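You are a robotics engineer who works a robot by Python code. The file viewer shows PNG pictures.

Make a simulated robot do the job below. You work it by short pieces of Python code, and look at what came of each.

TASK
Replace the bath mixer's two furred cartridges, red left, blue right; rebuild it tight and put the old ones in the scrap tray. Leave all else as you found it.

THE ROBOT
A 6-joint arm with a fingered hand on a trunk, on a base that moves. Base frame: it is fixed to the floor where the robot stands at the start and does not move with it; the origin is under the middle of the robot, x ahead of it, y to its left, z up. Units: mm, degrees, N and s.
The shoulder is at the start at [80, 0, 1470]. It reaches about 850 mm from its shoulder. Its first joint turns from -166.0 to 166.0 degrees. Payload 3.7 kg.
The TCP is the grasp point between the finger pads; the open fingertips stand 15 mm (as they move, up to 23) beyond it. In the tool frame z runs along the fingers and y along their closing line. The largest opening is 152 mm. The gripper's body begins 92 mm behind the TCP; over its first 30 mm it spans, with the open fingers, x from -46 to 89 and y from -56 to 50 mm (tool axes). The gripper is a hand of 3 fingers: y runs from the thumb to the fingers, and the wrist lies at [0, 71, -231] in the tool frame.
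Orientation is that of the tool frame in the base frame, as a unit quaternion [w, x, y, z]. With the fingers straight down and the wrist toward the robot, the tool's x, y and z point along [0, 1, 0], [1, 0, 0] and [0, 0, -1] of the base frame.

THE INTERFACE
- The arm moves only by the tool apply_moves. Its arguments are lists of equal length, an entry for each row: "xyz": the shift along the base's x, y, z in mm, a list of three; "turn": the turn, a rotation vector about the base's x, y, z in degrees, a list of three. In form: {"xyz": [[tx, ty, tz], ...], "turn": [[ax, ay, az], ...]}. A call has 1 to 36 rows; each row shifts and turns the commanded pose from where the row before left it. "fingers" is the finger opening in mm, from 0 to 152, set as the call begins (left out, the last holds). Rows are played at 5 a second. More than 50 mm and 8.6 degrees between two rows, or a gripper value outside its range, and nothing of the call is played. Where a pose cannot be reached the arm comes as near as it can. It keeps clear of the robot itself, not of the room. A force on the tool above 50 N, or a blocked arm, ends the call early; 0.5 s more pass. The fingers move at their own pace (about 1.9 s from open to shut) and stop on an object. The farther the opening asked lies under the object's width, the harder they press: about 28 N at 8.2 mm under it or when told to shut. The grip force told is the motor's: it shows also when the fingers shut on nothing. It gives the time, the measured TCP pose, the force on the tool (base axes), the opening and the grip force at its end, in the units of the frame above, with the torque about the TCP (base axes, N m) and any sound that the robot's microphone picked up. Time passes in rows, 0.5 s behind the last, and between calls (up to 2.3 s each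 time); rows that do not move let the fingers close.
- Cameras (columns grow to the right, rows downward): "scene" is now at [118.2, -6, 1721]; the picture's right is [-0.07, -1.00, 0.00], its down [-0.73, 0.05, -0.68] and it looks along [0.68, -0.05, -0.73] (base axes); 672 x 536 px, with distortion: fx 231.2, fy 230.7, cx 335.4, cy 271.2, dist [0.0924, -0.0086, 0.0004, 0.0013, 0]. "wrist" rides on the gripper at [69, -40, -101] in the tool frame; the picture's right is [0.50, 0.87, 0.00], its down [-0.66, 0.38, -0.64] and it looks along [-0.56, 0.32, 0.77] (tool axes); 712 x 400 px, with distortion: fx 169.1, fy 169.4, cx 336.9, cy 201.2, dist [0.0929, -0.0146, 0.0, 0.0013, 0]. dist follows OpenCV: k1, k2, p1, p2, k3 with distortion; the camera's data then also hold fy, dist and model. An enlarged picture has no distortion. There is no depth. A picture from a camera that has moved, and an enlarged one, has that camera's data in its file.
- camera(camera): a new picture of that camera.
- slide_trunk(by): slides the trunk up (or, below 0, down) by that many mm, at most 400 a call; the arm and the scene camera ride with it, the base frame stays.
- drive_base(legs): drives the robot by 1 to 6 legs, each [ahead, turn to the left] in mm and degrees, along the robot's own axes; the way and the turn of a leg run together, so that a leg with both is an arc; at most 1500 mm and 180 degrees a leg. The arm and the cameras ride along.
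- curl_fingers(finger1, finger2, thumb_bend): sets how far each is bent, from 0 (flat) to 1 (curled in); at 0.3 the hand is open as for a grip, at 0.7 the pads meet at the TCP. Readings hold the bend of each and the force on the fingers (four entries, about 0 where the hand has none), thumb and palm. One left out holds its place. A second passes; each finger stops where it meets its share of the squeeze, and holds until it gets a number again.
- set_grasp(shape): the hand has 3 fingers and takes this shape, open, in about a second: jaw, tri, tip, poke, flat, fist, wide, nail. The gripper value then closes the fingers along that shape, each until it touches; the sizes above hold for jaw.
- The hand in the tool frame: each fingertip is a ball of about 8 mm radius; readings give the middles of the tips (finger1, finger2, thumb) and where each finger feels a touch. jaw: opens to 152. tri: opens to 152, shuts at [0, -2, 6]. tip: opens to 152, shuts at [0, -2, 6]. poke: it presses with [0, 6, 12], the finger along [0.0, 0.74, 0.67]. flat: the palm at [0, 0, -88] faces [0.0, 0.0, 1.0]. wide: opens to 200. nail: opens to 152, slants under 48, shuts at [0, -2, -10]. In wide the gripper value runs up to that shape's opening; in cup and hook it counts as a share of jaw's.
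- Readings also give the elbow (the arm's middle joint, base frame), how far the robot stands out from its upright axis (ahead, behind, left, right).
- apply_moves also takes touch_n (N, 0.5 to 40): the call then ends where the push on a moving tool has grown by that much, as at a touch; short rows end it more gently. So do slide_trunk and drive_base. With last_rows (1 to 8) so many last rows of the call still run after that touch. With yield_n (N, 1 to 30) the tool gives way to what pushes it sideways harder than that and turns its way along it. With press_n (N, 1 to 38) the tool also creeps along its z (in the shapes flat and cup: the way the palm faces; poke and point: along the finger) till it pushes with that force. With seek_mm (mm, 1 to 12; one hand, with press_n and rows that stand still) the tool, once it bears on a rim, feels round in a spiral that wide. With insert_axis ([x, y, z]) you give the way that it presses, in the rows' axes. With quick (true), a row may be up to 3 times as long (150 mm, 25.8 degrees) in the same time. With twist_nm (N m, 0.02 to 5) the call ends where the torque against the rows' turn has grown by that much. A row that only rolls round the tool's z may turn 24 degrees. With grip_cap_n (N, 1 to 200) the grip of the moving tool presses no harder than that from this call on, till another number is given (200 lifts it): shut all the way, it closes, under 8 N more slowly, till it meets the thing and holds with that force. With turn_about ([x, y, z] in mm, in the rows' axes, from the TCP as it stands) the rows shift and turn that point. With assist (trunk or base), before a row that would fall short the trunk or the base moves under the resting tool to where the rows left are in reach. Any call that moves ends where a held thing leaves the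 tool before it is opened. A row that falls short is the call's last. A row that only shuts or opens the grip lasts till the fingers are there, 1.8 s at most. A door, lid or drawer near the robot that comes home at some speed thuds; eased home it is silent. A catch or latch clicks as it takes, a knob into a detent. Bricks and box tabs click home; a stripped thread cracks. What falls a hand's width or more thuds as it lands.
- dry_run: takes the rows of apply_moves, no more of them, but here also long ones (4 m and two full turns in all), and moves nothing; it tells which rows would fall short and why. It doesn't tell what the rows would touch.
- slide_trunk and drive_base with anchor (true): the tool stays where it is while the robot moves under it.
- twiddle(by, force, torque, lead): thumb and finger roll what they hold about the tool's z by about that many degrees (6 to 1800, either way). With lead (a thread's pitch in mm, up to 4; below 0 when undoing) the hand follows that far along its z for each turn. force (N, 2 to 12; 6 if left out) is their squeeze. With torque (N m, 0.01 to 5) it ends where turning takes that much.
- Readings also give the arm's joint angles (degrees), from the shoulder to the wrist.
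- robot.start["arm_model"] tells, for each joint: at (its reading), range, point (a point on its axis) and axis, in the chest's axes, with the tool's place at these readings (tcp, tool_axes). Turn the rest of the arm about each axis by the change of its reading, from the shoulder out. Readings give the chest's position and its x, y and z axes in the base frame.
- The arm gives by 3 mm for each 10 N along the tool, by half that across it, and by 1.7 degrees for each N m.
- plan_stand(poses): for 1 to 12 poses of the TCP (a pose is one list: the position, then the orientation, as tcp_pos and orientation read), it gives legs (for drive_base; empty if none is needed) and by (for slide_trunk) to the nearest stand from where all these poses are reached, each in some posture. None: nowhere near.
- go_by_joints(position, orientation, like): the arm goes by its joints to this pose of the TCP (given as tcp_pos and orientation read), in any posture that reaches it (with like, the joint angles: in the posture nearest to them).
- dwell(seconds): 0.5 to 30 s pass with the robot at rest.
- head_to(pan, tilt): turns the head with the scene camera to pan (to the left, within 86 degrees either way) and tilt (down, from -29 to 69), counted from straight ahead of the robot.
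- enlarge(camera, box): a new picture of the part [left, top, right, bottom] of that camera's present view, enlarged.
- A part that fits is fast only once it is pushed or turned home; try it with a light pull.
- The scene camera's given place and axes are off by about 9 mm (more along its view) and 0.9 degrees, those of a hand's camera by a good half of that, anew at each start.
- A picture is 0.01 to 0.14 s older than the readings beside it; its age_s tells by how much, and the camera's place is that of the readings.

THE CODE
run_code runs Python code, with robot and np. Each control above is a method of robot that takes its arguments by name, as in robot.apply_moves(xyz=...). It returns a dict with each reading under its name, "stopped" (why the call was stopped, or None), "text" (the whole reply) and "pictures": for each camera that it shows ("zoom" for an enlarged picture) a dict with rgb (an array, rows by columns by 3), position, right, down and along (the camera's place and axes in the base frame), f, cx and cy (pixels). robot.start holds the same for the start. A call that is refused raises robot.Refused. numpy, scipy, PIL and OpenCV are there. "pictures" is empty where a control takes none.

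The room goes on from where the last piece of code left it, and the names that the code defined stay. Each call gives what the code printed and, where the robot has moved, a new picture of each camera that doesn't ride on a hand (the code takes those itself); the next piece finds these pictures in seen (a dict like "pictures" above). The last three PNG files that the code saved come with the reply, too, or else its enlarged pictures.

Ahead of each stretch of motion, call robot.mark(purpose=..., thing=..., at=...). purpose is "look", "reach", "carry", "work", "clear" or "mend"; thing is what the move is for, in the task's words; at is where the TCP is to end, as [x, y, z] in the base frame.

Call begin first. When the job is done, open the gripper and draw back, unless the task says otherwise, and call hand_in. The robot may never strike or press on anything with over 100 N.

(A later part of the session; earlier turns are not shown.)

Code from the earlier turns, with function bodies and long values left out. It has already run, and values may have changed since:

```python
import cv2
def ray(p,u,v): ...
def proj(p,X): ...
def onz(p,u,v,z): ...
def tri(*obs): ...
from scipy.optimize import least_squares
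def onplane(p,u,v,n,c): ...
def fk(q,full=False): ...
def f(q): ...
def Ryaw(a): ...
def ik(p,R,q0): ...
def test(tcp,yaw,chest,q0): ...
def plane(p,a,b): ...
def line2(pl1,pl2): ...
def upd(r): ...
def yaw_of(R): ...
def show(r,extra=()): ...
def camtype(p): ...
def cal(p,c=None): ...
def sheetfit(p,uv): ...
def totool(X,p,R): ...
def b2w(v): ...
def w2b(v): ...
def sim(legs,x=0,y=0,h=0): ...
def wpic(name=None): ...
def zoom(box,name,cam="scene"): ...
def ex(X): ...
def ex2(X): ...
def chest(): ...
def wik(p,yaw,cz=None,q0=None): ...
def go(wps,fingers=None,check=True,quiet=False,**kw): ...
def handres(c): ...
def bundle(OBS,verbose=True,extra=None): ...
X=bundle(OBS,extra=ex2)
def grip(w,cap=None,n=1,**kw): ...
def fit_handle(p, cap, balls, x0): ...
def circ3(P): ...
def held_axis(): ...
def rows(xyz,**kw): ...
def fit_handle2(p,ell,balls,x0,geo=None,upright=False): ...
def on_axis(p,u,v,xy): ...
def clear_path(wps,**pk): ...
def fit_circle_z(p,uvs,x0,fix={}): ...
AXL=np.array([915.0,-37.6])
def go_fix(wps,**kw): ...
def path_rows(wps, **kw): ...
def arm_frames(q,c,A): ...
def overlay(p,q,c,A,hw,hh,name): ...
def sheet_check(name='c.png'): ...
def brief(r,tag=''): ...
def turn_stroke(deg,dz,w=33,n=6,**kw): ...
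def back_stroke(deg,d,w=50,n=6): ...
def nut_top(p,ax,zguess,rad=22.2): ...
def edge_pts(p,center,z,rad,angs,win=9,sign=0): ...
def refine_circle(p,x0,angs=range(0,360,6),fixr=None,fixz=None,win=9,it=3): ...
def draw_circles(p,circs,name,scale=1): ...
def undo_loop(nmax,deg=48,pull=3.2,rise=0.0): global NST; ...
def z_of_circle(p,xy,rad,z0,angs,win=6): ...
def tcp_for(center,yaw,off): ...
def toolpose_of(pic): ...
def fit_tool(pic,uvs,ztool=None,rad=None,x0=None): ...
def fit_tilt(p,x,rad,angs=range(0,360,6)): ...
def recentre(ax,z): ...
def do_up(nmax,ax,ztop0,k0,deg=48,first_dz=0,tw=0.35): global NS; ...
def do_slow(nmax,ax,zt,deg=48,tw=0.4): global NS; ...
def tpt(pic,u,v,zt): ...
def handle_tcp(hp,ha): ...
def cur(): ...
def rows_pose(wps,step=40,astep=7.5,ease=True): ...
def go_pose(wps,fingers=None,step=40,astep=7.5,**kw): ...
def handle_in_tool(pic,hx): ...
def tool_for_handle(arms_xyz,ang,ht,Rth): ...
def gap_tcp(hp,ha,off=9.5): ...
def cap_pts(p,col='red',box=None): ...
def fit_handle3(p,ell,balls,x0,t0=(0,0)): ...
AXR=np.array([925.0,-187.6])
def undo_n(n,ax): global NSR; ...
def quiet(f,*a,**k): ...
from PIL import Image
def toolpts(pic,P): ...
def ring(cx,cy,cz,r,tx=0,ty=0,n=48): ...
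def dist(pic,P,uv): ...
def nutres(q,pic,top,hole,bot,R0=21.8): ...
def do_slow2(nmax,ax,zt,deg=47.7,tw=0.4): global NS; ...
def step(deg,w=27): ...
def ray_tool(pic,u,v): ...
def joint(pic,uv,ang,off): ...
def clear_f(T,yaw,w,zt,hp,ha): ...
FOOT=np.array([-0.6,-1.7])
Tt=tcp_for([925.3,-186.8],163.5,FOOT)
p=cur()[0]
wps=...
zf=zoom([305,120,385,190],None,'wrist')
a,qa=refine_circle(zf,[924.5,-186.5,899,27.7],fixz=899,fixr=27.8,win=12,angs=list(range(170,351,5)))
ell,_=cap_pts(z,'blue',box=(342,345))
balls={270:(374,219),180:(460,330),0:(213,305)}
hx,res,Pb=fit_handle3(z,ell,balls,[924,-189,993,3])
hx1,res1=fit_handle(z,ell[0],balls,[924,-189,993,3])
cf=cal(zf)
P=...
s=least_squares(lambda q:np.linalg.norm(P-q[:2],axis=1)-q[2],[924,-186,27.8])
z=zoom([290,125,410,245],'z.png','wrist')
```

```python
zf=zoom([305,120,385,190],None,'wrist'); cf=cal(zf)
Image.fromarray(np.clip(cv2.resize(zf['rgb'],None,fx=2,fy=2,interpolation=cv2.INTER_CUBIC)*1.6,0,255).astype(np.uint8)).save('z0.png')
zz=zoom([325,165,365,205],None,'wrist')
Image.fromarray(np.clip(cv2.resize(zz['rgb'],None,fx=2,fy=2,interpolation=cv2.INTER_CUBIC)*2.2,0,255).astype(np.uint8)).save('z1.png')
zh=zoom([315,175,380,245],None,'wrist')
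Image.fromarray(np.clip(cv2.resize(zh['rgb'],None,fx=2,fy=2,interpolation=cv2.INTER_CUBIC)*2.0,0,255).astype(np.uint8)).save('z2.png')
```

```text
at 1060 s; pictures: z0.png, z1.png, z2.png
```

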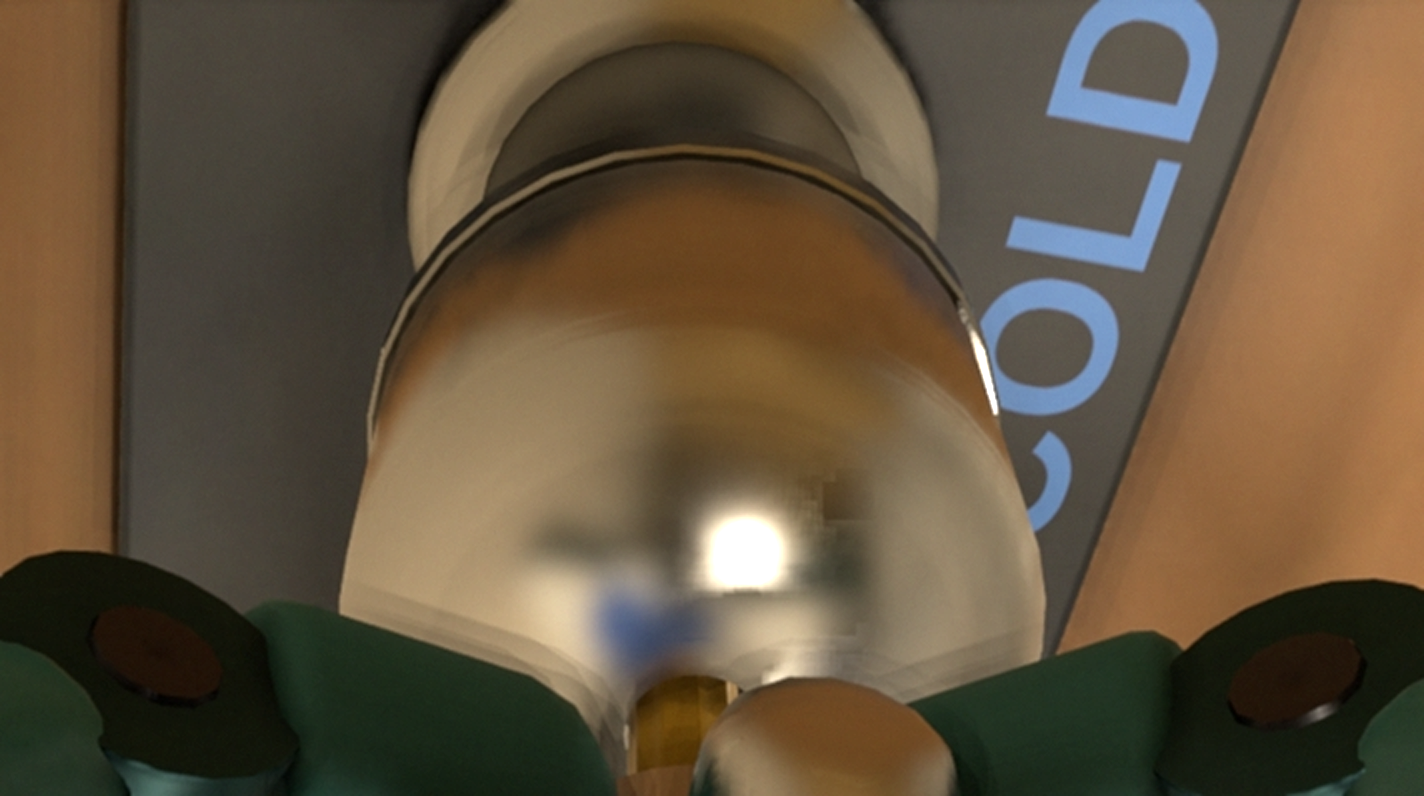

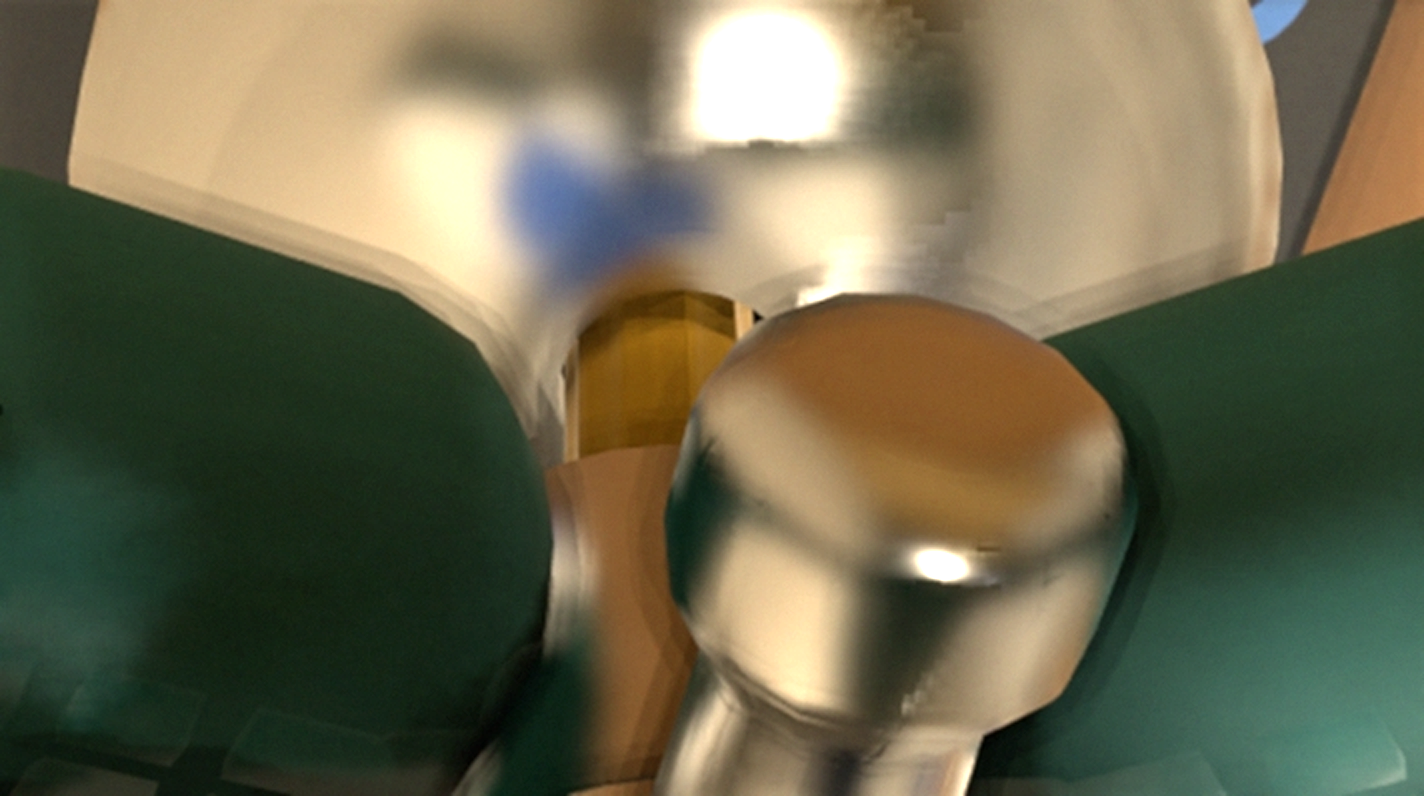

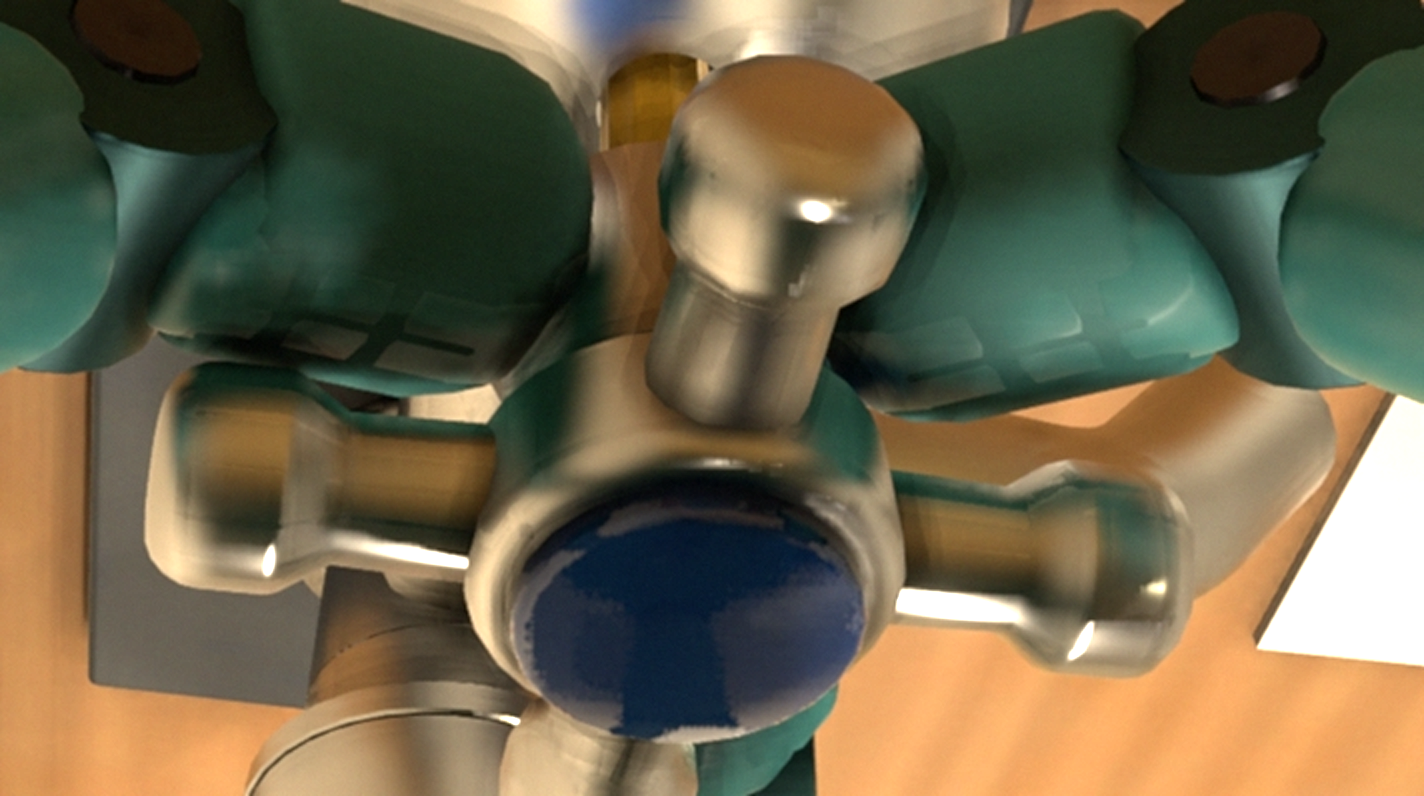

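```python
cz_=cal(zz); cf=cal(zf)
P=np.array([onz(cf,u/2,v/2,899)[:2] for u,v in [(367,440),(380,350),(410,290),(445,245),(495,205),(560,170),(620,150),(690,144),(750,150),(810,165),(880,205),(925,245),(960,290),(985,350),(998,410)]])
s=least_squares(lambda q:np.linalg.norm(P-q[:2],axis=1)-q[2],[924,-186,27.8]); print('flange',s.x,np.abs(s.fun).max())
for zf_ in (899,900,901):
    P=np.array([onz(cf,u/2,v/2,zf_)[:2] for u,v in [(367,440),(380,350),(410,290),(445,245),(495,205),(560,170),(620,150),(690,144),(750,150),(810,165),(880,205),(925,245),(960,290),(985,350),(998,410)]])
    s=least_squares(lambda q:np.linalg.norm(P-q[:2],axis=1)-q[2],[924,-186,27.8]); print(zf_,'flange',s.x)
E=[(545,468),(580,459),(610,450),(660,446),(680,446)]
for zf_ in (959,960.3,961.5):
    P=np.array([onz(cz_,u/2,v/2,zf_)[:2] for u,v in E])
    for R0 in (9.5,10):
        s=least_squares(lambda q:np.linalg.norm(P-q[:2],axis=1)-R0,[925,-186]); print(zf_,R0,s.x.round(1),s.fun.round(2))
print('stem line',[onz(cz_,659/2,400/2,h) for h in (946,948,950,952)])
print('hole near edge',[onz(cz_,690/2,290/2,h) for h in (942,943,944)])
print(np.array(zz['position']))
```

```text
flange [ 925.2 -185.6   27.9] 0.1149426488471832
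899 flange [ 925.2 -185.6   27.9]
900 flange [ 925.3 -186.1   27.7]
901 flange [ 925.5 -186.5   27.5]
959 9.5 [ 926.4 -185.8] [ 0.1 -0.1  0.  -0.   0. ]
959 10 [ 926.2 -185.3] [ 0.  -0.1  0.  -0.   0. ]
960.3 9.5 [ 926.6 -186.7] [ 0.  -0.1  0.  -0.   0. ]
960.3 10 [ 926.4 -186.2] [ 0.  -0.1  0.  -0.   0. ]
961.5 9.5 [ 926.8 -187.5] [ 0.  -0.1  0.  -0.   0. ]
961.5 10 [ 926.6 -187.1] [ 0.  -0.1  0.  -0.   0. ]
stem line [array([ 926.8, -188.3,  946. ]), array([ 927.2, -189.6,  948. ]), array([ 927.6, -191. ,  950. ]), array([ 928. , -192.3,  952. ])]
hole near edge [array([ 926.2, -191.2,  942. ]), array([ 926.4, -191.8,  943. ]), array([ 926.6, -192.4,  944. ])]
[ 942.3 -263.4 1059.6]
at 1060 s; pictures: none, as the robot has not moved
```

```python
robot.mark(purpose='work',thing='blue handle',at=[924,-186.7,940])
r=rows([[0,0,0]]*10,press_n=6,seek_mm=3)
z=zoom([290,125,410,245],'z.png','wrist')
print(held_axis())
```

```text
t 1078.5 tcp [ 923.8 -187.9  941.7] yaw 163.5 tilt 0.3 F [0.0, 0.3, 5.5] M [-0.01, 0.04, 0.01] w 16.7 g 15.9 stop None
   q [5.7, 42.2, 0.0, 57.9, -11.5, -61.5, -161.9] chest [255.4, -170.9, 1390.1] tips [[12.4, 7.3, -10.7], [-12.3, 6.6, -10.6], [0.6, -17.7, -10.4]] ff [12.4, 13.9, 0.0, 0.1, 14.8, 0.0]
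   > mean force: [-0.63, 0.16, 3.05]
   > touch: [[7.5, 0.8, -4.6], [-8.4, 0.7, -6.1], [-1.7, -13.2, -10.0]]
   > joints allow a turn about the tool's z of: [50.0, 0.0]
   > the tool went since the first touch: [-0.4, -0.5, -0.5]
(array([ 925.9, -188.9,  952.3]), array([ 0.3, -2.3]), np.float64(15.423644874376059))
at 1078 s; pictures: scene, z.png
```

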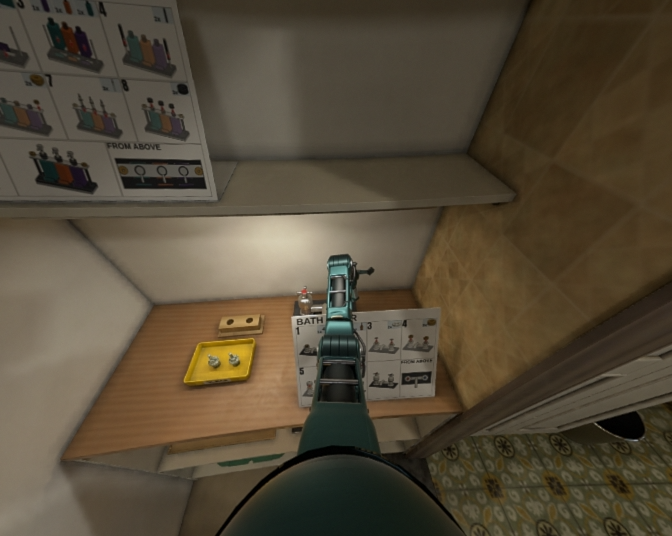

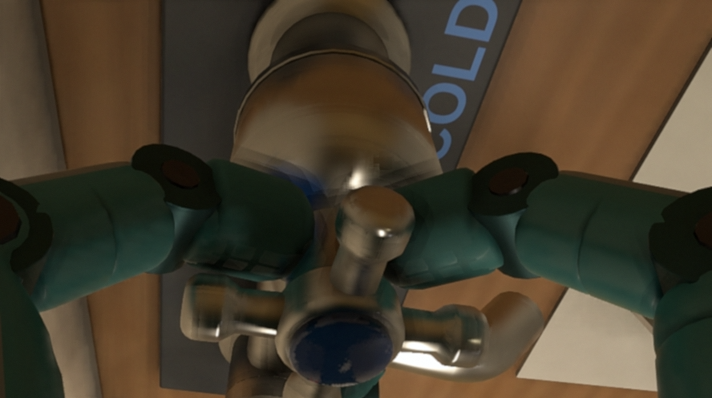

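```python
r=rows([[0,0,0]]*7,press_n=14)
z=zoom([290,125,410,245],'z.png','wrist')
ell,_=cap_pts(z,'blue',box=(342,350)); print(ell)
hx1,res1=fit_handle(z,ell[0],{270:(375,224),180:(459,337),0:(211,309)},[925,-187,966,3]); print(hx1.round(1),res1)
print(on_axis(cal(z),*ell[0],[925.8,-187.0]))
```

```text
t 1080.4 tcp [ 922.2 -187.2  939.2] yaw 163.3 tilt 0.8 F [-2.2, 0.9, 12.2] M [-0.05, -0.07, -0.05] w 18.4 g 16.0 stop None
   q [5.7, 42.1, 0.0, 57.0, -11.8, -60.1, -161.5] chest [254.1, -169.5, 1390.3] tips [[11.0, 6.3, -13.3], [-11.1, 5.5, -13.0], [0.5, -17.6, -11.8]] ff [12.5, 14.4, 0.0, 0.1, 15.8, 0.0]
   > mean force: [-1.68, 1.42, 9.81]
   > touch: [[6.8, 1.7, -12.2], [-6.9, 3.3, -13.2], [0.0, -12.4, -12.5]]
   > joints allow a turn about the tool's z of: [50.0, 0.0]
((336.83673095703125, 364.65411376953125), (68.6220932006836, 93.73371124267578), 101.05278015136719)
[ 924.1 -186.3  964.1    1.7   -0.6   -2.9] [ 2.  -4.2 -0.4  1.3  0.3  1.9 -1.8  1.  -0.1 -0.6]
[ 924.9 -187.3  974.2]
at 1080 s; pictures: scene, z.png
```

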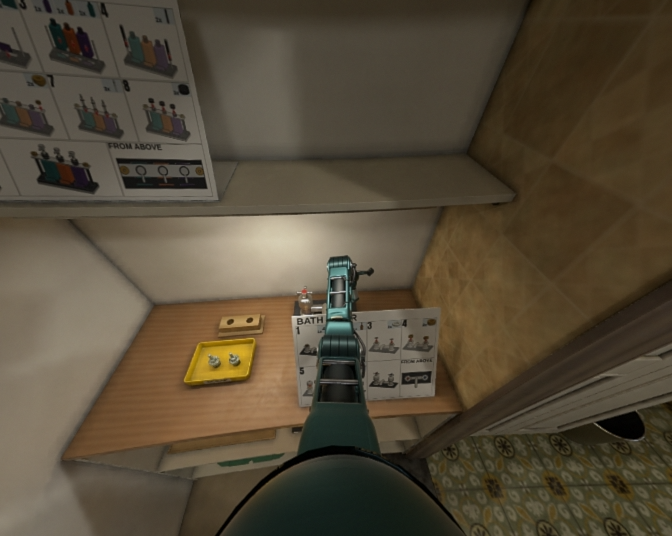

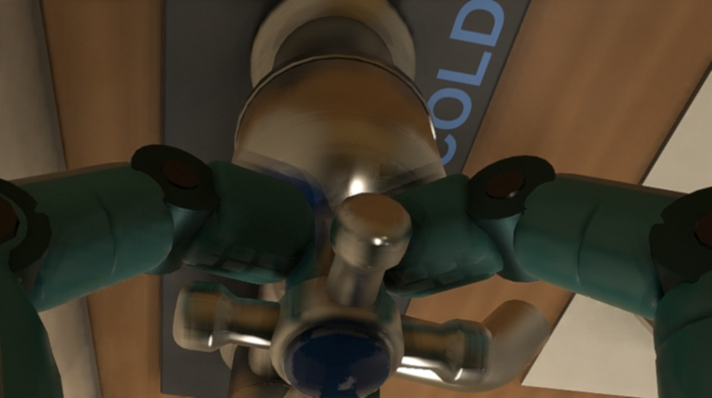

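```python
robot.mark(purpose='clear',thing='blue handle',at=[925,-187,1010])
r=rows([[0.5,0,2.2],[0.5,0,1.8],[0.6,0,0],[0,0,0],[0,0,0],[0,0,0]],fingers=78)
z=zoom([280,125,420,255],'z.png','wrist')
print(held_axis())
```

```text
t 1082.1 tcp [ 922.8 -187.8  934.7] yaw 163.4 tilt 0.2 F [0.3, 0.2, 0.1] M [0.02, 0.0, -0.02] w 78.3 g 0.0 stop None
   q [5.7, 42.3, 0.0, 56.2, -11.8, -60.1, -161.6] chest [255.6, -170.0, 1390.3] tips [[40.7, 24.6, 6.2], [-40.9, 24.2, 6.5], [-0.4, -47.5, 5.5]] ff [0.1, 0.1, 0.1, 0.1, 0.0, 0.0]
   > mean force: [-0.32, -0.09, 0.58]
   > joints allow a turn about the tool's z of: [50.0, 0.0]
(array([ 922.8, -187.8,  928.6]), array([0., 0.]), np.float64(47.52708290205428))
at 1082 s; pictures: scene, z.png
```

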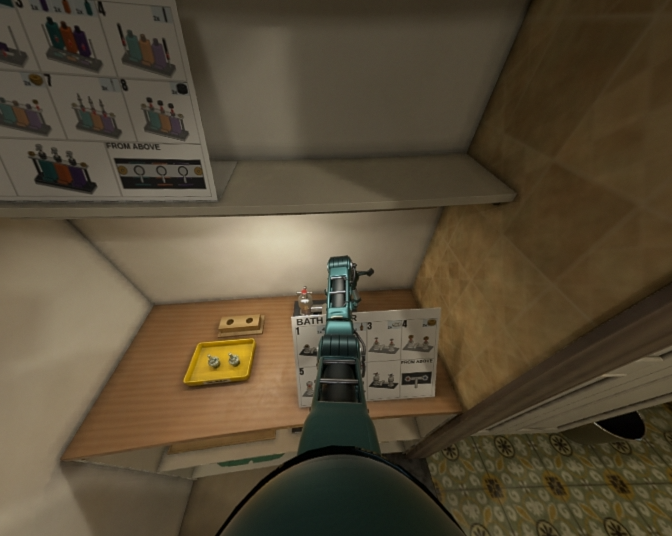

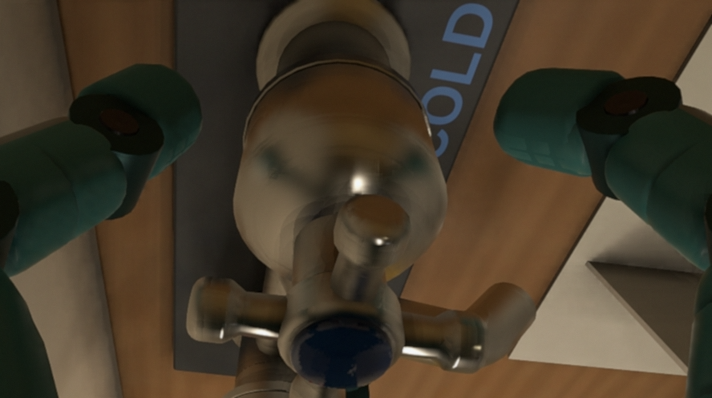

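```python
wps=[((924.8,-187.3,950),163.4),((925.0,-187.2,985),162.5),((921,-180,1012),161)]
clear_path(wps)
go(wps,step=22)
z=zoom([290,105,410,265],'z.png','wrist')
p=wpic('w.png')
```

```text
max ik err 0.0 min clearance 55.0 78.0 q end [   4.6   44.6    0.    68.6  -12.9  -75.2 -161.4]
t 1083.8 tcp [ 923.7 -181.  1010.9] yaw 161.2 tilt 0.2 F [0.4, -0.1, -0.1] M [0.02, -0.01, 0.02] w 77.9 g 0.0 stop None
   q [4.6, 44.7, 0.0, 68.4, -12.9, -74.9, -161.4] chest [255.6, -169.9, 1390.3] tips [[40.7, 24.6, 6.2], [-40.9, 24.2, 6.5], [-0.4, -47.5, 5.5]] ff [0.0, 0.1, 0.0, 0.0, 0.1, 0.0]
   > joints allow a turn about the tool's z of: [70.0, -10.0]
at 1084 s; pictures: scene, z.png, w.png
```

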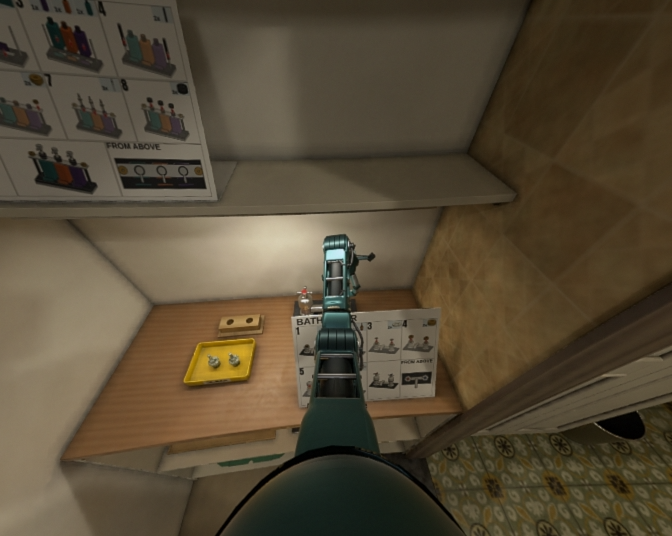

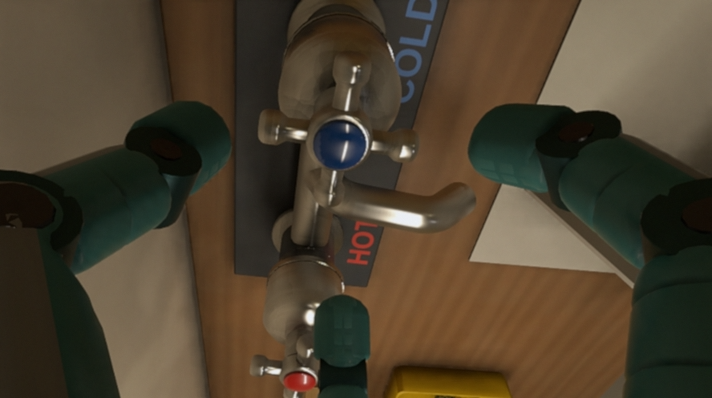

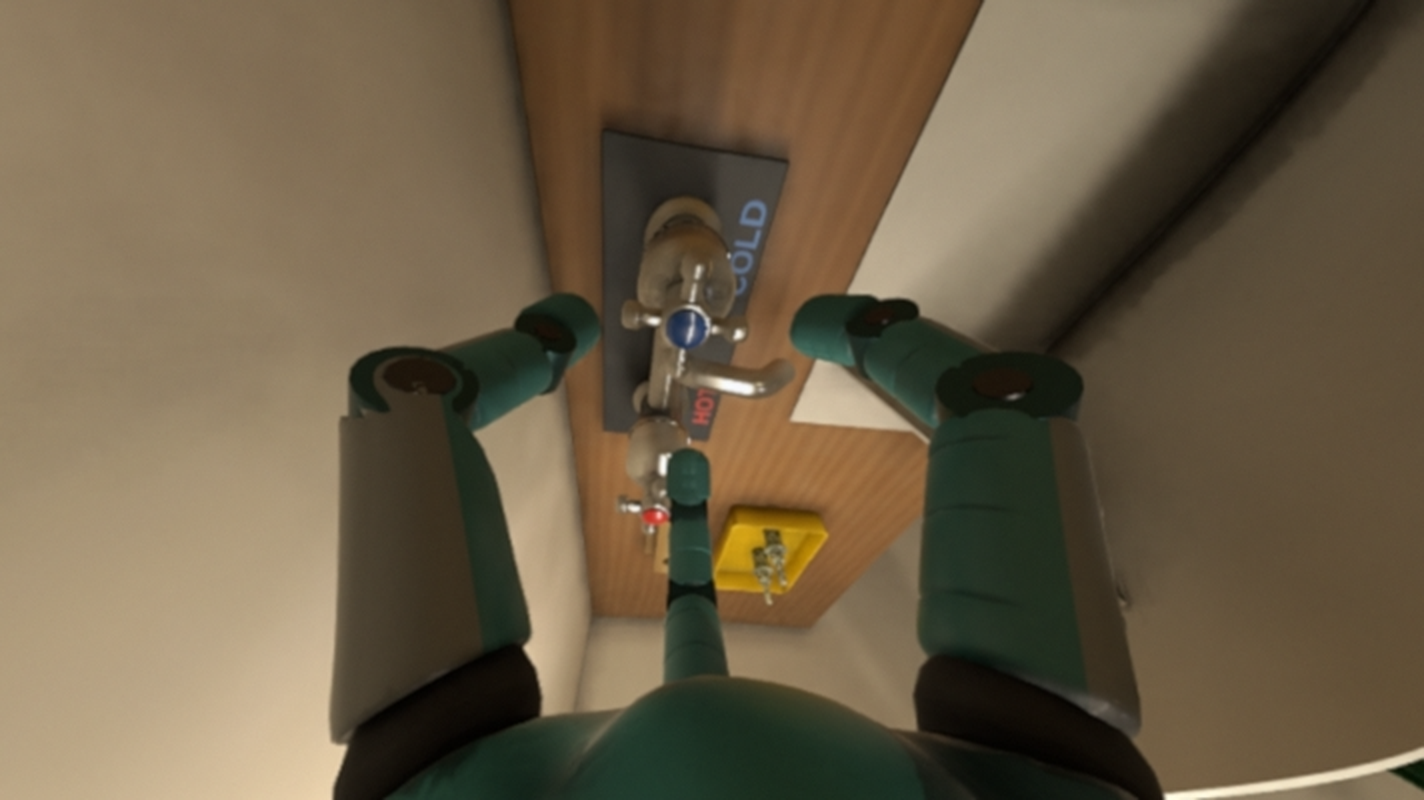

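```python
end=np.array(b2w([600,150,1000]))
robot.mark(purpose='clear',thing='bath mixer',at=[float(v) for v in end])
wps=[(b2w([866,-160,1020]),162),(b2w([815,-20,1015]),170),(b2w([710,70,1005]),186),(end,200)]
clear_path(wps)
xyz,turn,Q=path_rows(wps); print(robot.dry_run(xyz=xyz,turn=turn)['text'])
go(wps,fingers=110)
S=robot.camera(camera='scene')['pictures']['scene']; S['cam']='scene'
zs=zoom([285,272,365,330],'s1.png')
zs2=zoom([170,270,450,430],'s2.png')
for col,xy,key in (('red',AXL,'redcap'),('blue',AXR,'bluecap')):
    uv=proj(cal(zs),[X[key]])[0]
    e,_=cap_pts(zs,col,box=uv); print(col,uv,e[0],on_axis(cal(zs),*e[0],X[key][:2]),X[key])
sheet_check('c.png')
```

```text
max ik err 0.0 min clearance 93.0 94.0 q end [ -57.4   23.3    0.   106.3  -26.   -97.1 -148.3]
every row is in reach
fingertips at the last pose, as now bent (base frame): [[573.0, 163.0, 995.0], [545.0, 240.0, 995.0], [626.0, 226.0, 995.0]]
t 1087.5 tcp [ 580.4  207.9 1000.7] yaw -160.4 tilt 0.4 F [-0.1, 0.2, -0.3] M [0.01, 0.0, -0.02] w 107.5 g 0.1 stop None
   q [-58.0, 23.4, 0.0, 106.4, -26.9, -97.7, -148.0] chest [255.6, -169.7, 1390.3] tips [[55.3, 32.1, 6.2], [-55.1, 32.2, 6.0], [1.0, -62.7, 6.3]] ff [0.0, 0.1, 0.0, 0.0, 0.0, 0.1]
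   > joints allow a turn about the tool's z of: [40.0, -20.0]
red [160.1 188.7] (158.92523193359375, 188.5493621826172) [914.3 -38.4 973.8] [914.4 -38.9 973.5]
blue [499.8 177.6] (500.258056640625, 175.41624450683594) [ 923.8 -188.4  975.1] [ 923.8 -188.2  973.6]
at 1087 s; pictures: scene, s1.png, s2.png, c.png
```

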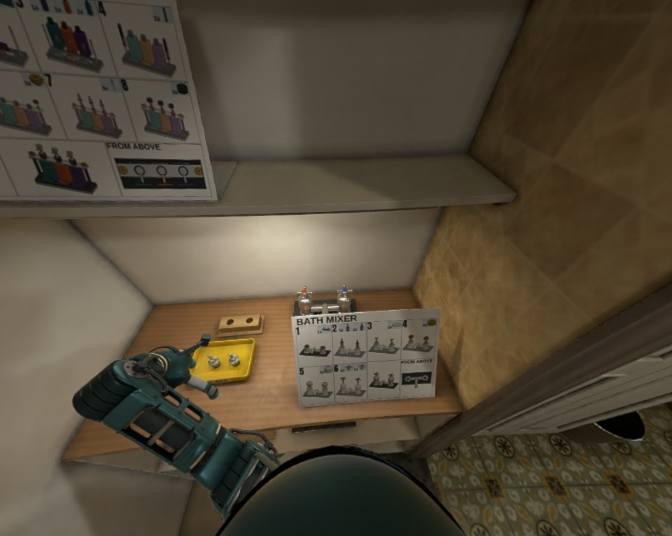

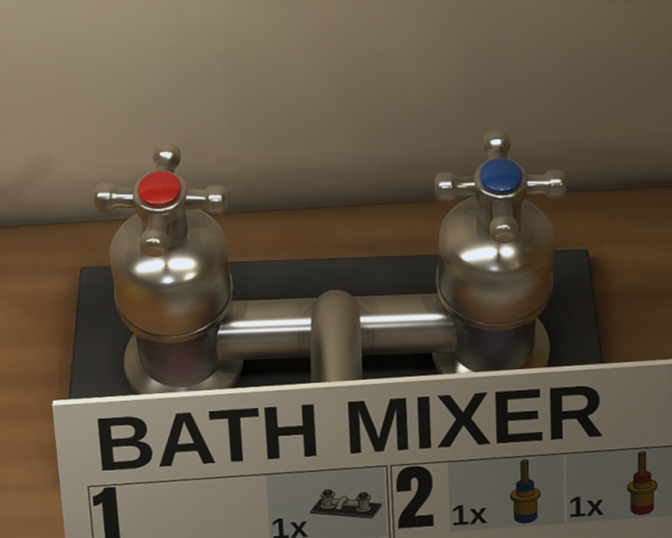

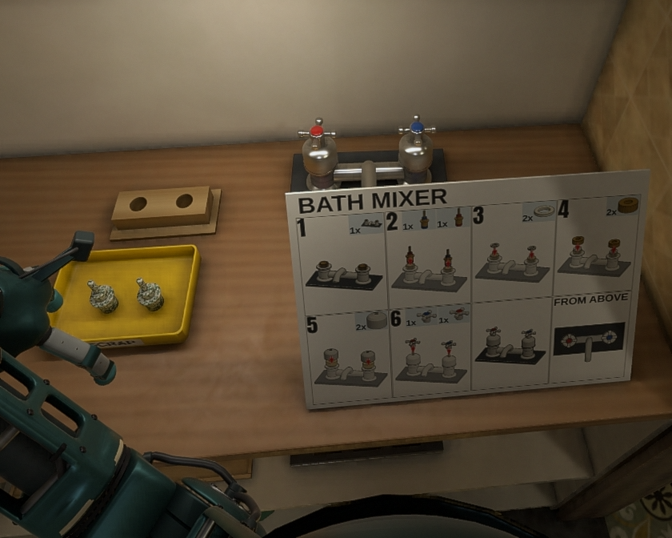

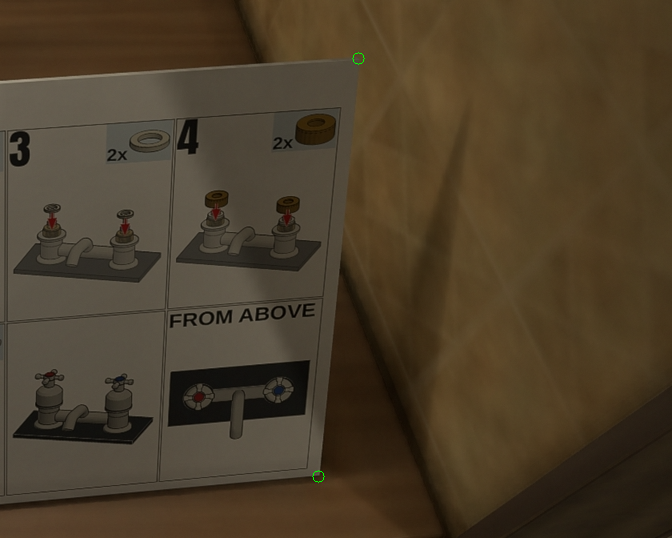

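```python
for col,key,bw in (('red','redcap',(299,379)),('blue','bluecap',(340,145))):
    e,_=cap_pts(zs,col,box=proj(cal(zs),[X[key]])[0]); w_,_=cap_pts(z,col,box=bw)
    print(col,w_[0],tri((cal(zs),*e[0]),(cal(z),*w_[0])),'originally',X[key])
zz=zoom([328,280,362,312],'s1.png'); zz=zoom([288,281,322,313],'s2.png')
```

```text
red (299.1265869140625, 381.2428283691406) (array([915.1, -38. , 973.9]), [0.8, 0.8]) originally [914.4 -38.9 973.5]
blue (339.7585144042969, 144.98126220703125) (array([ 925.6, -188.2,  973.1]), [0.3, 0.3]) originally [ 923.8 -188.2  973.6]
at 1087 s; pictures: s1.png, s2.png
```

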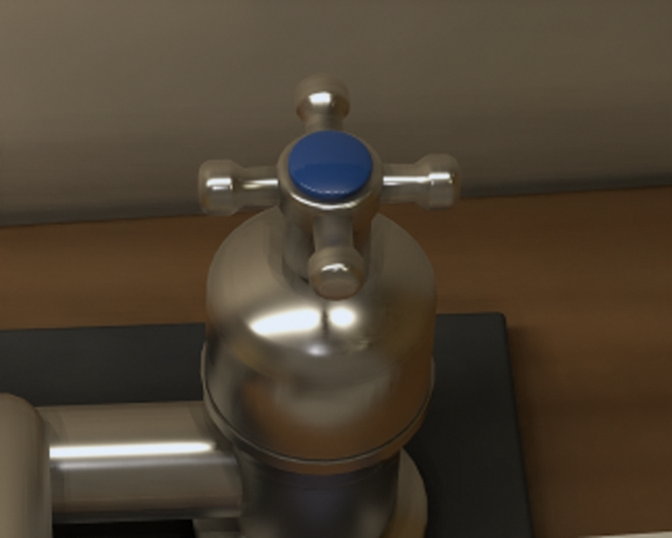

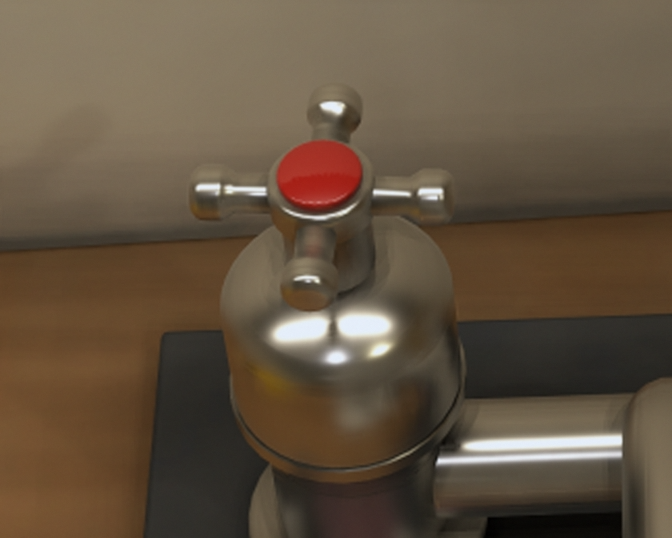

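Request:
hand_in()

```text
Handed in.
```

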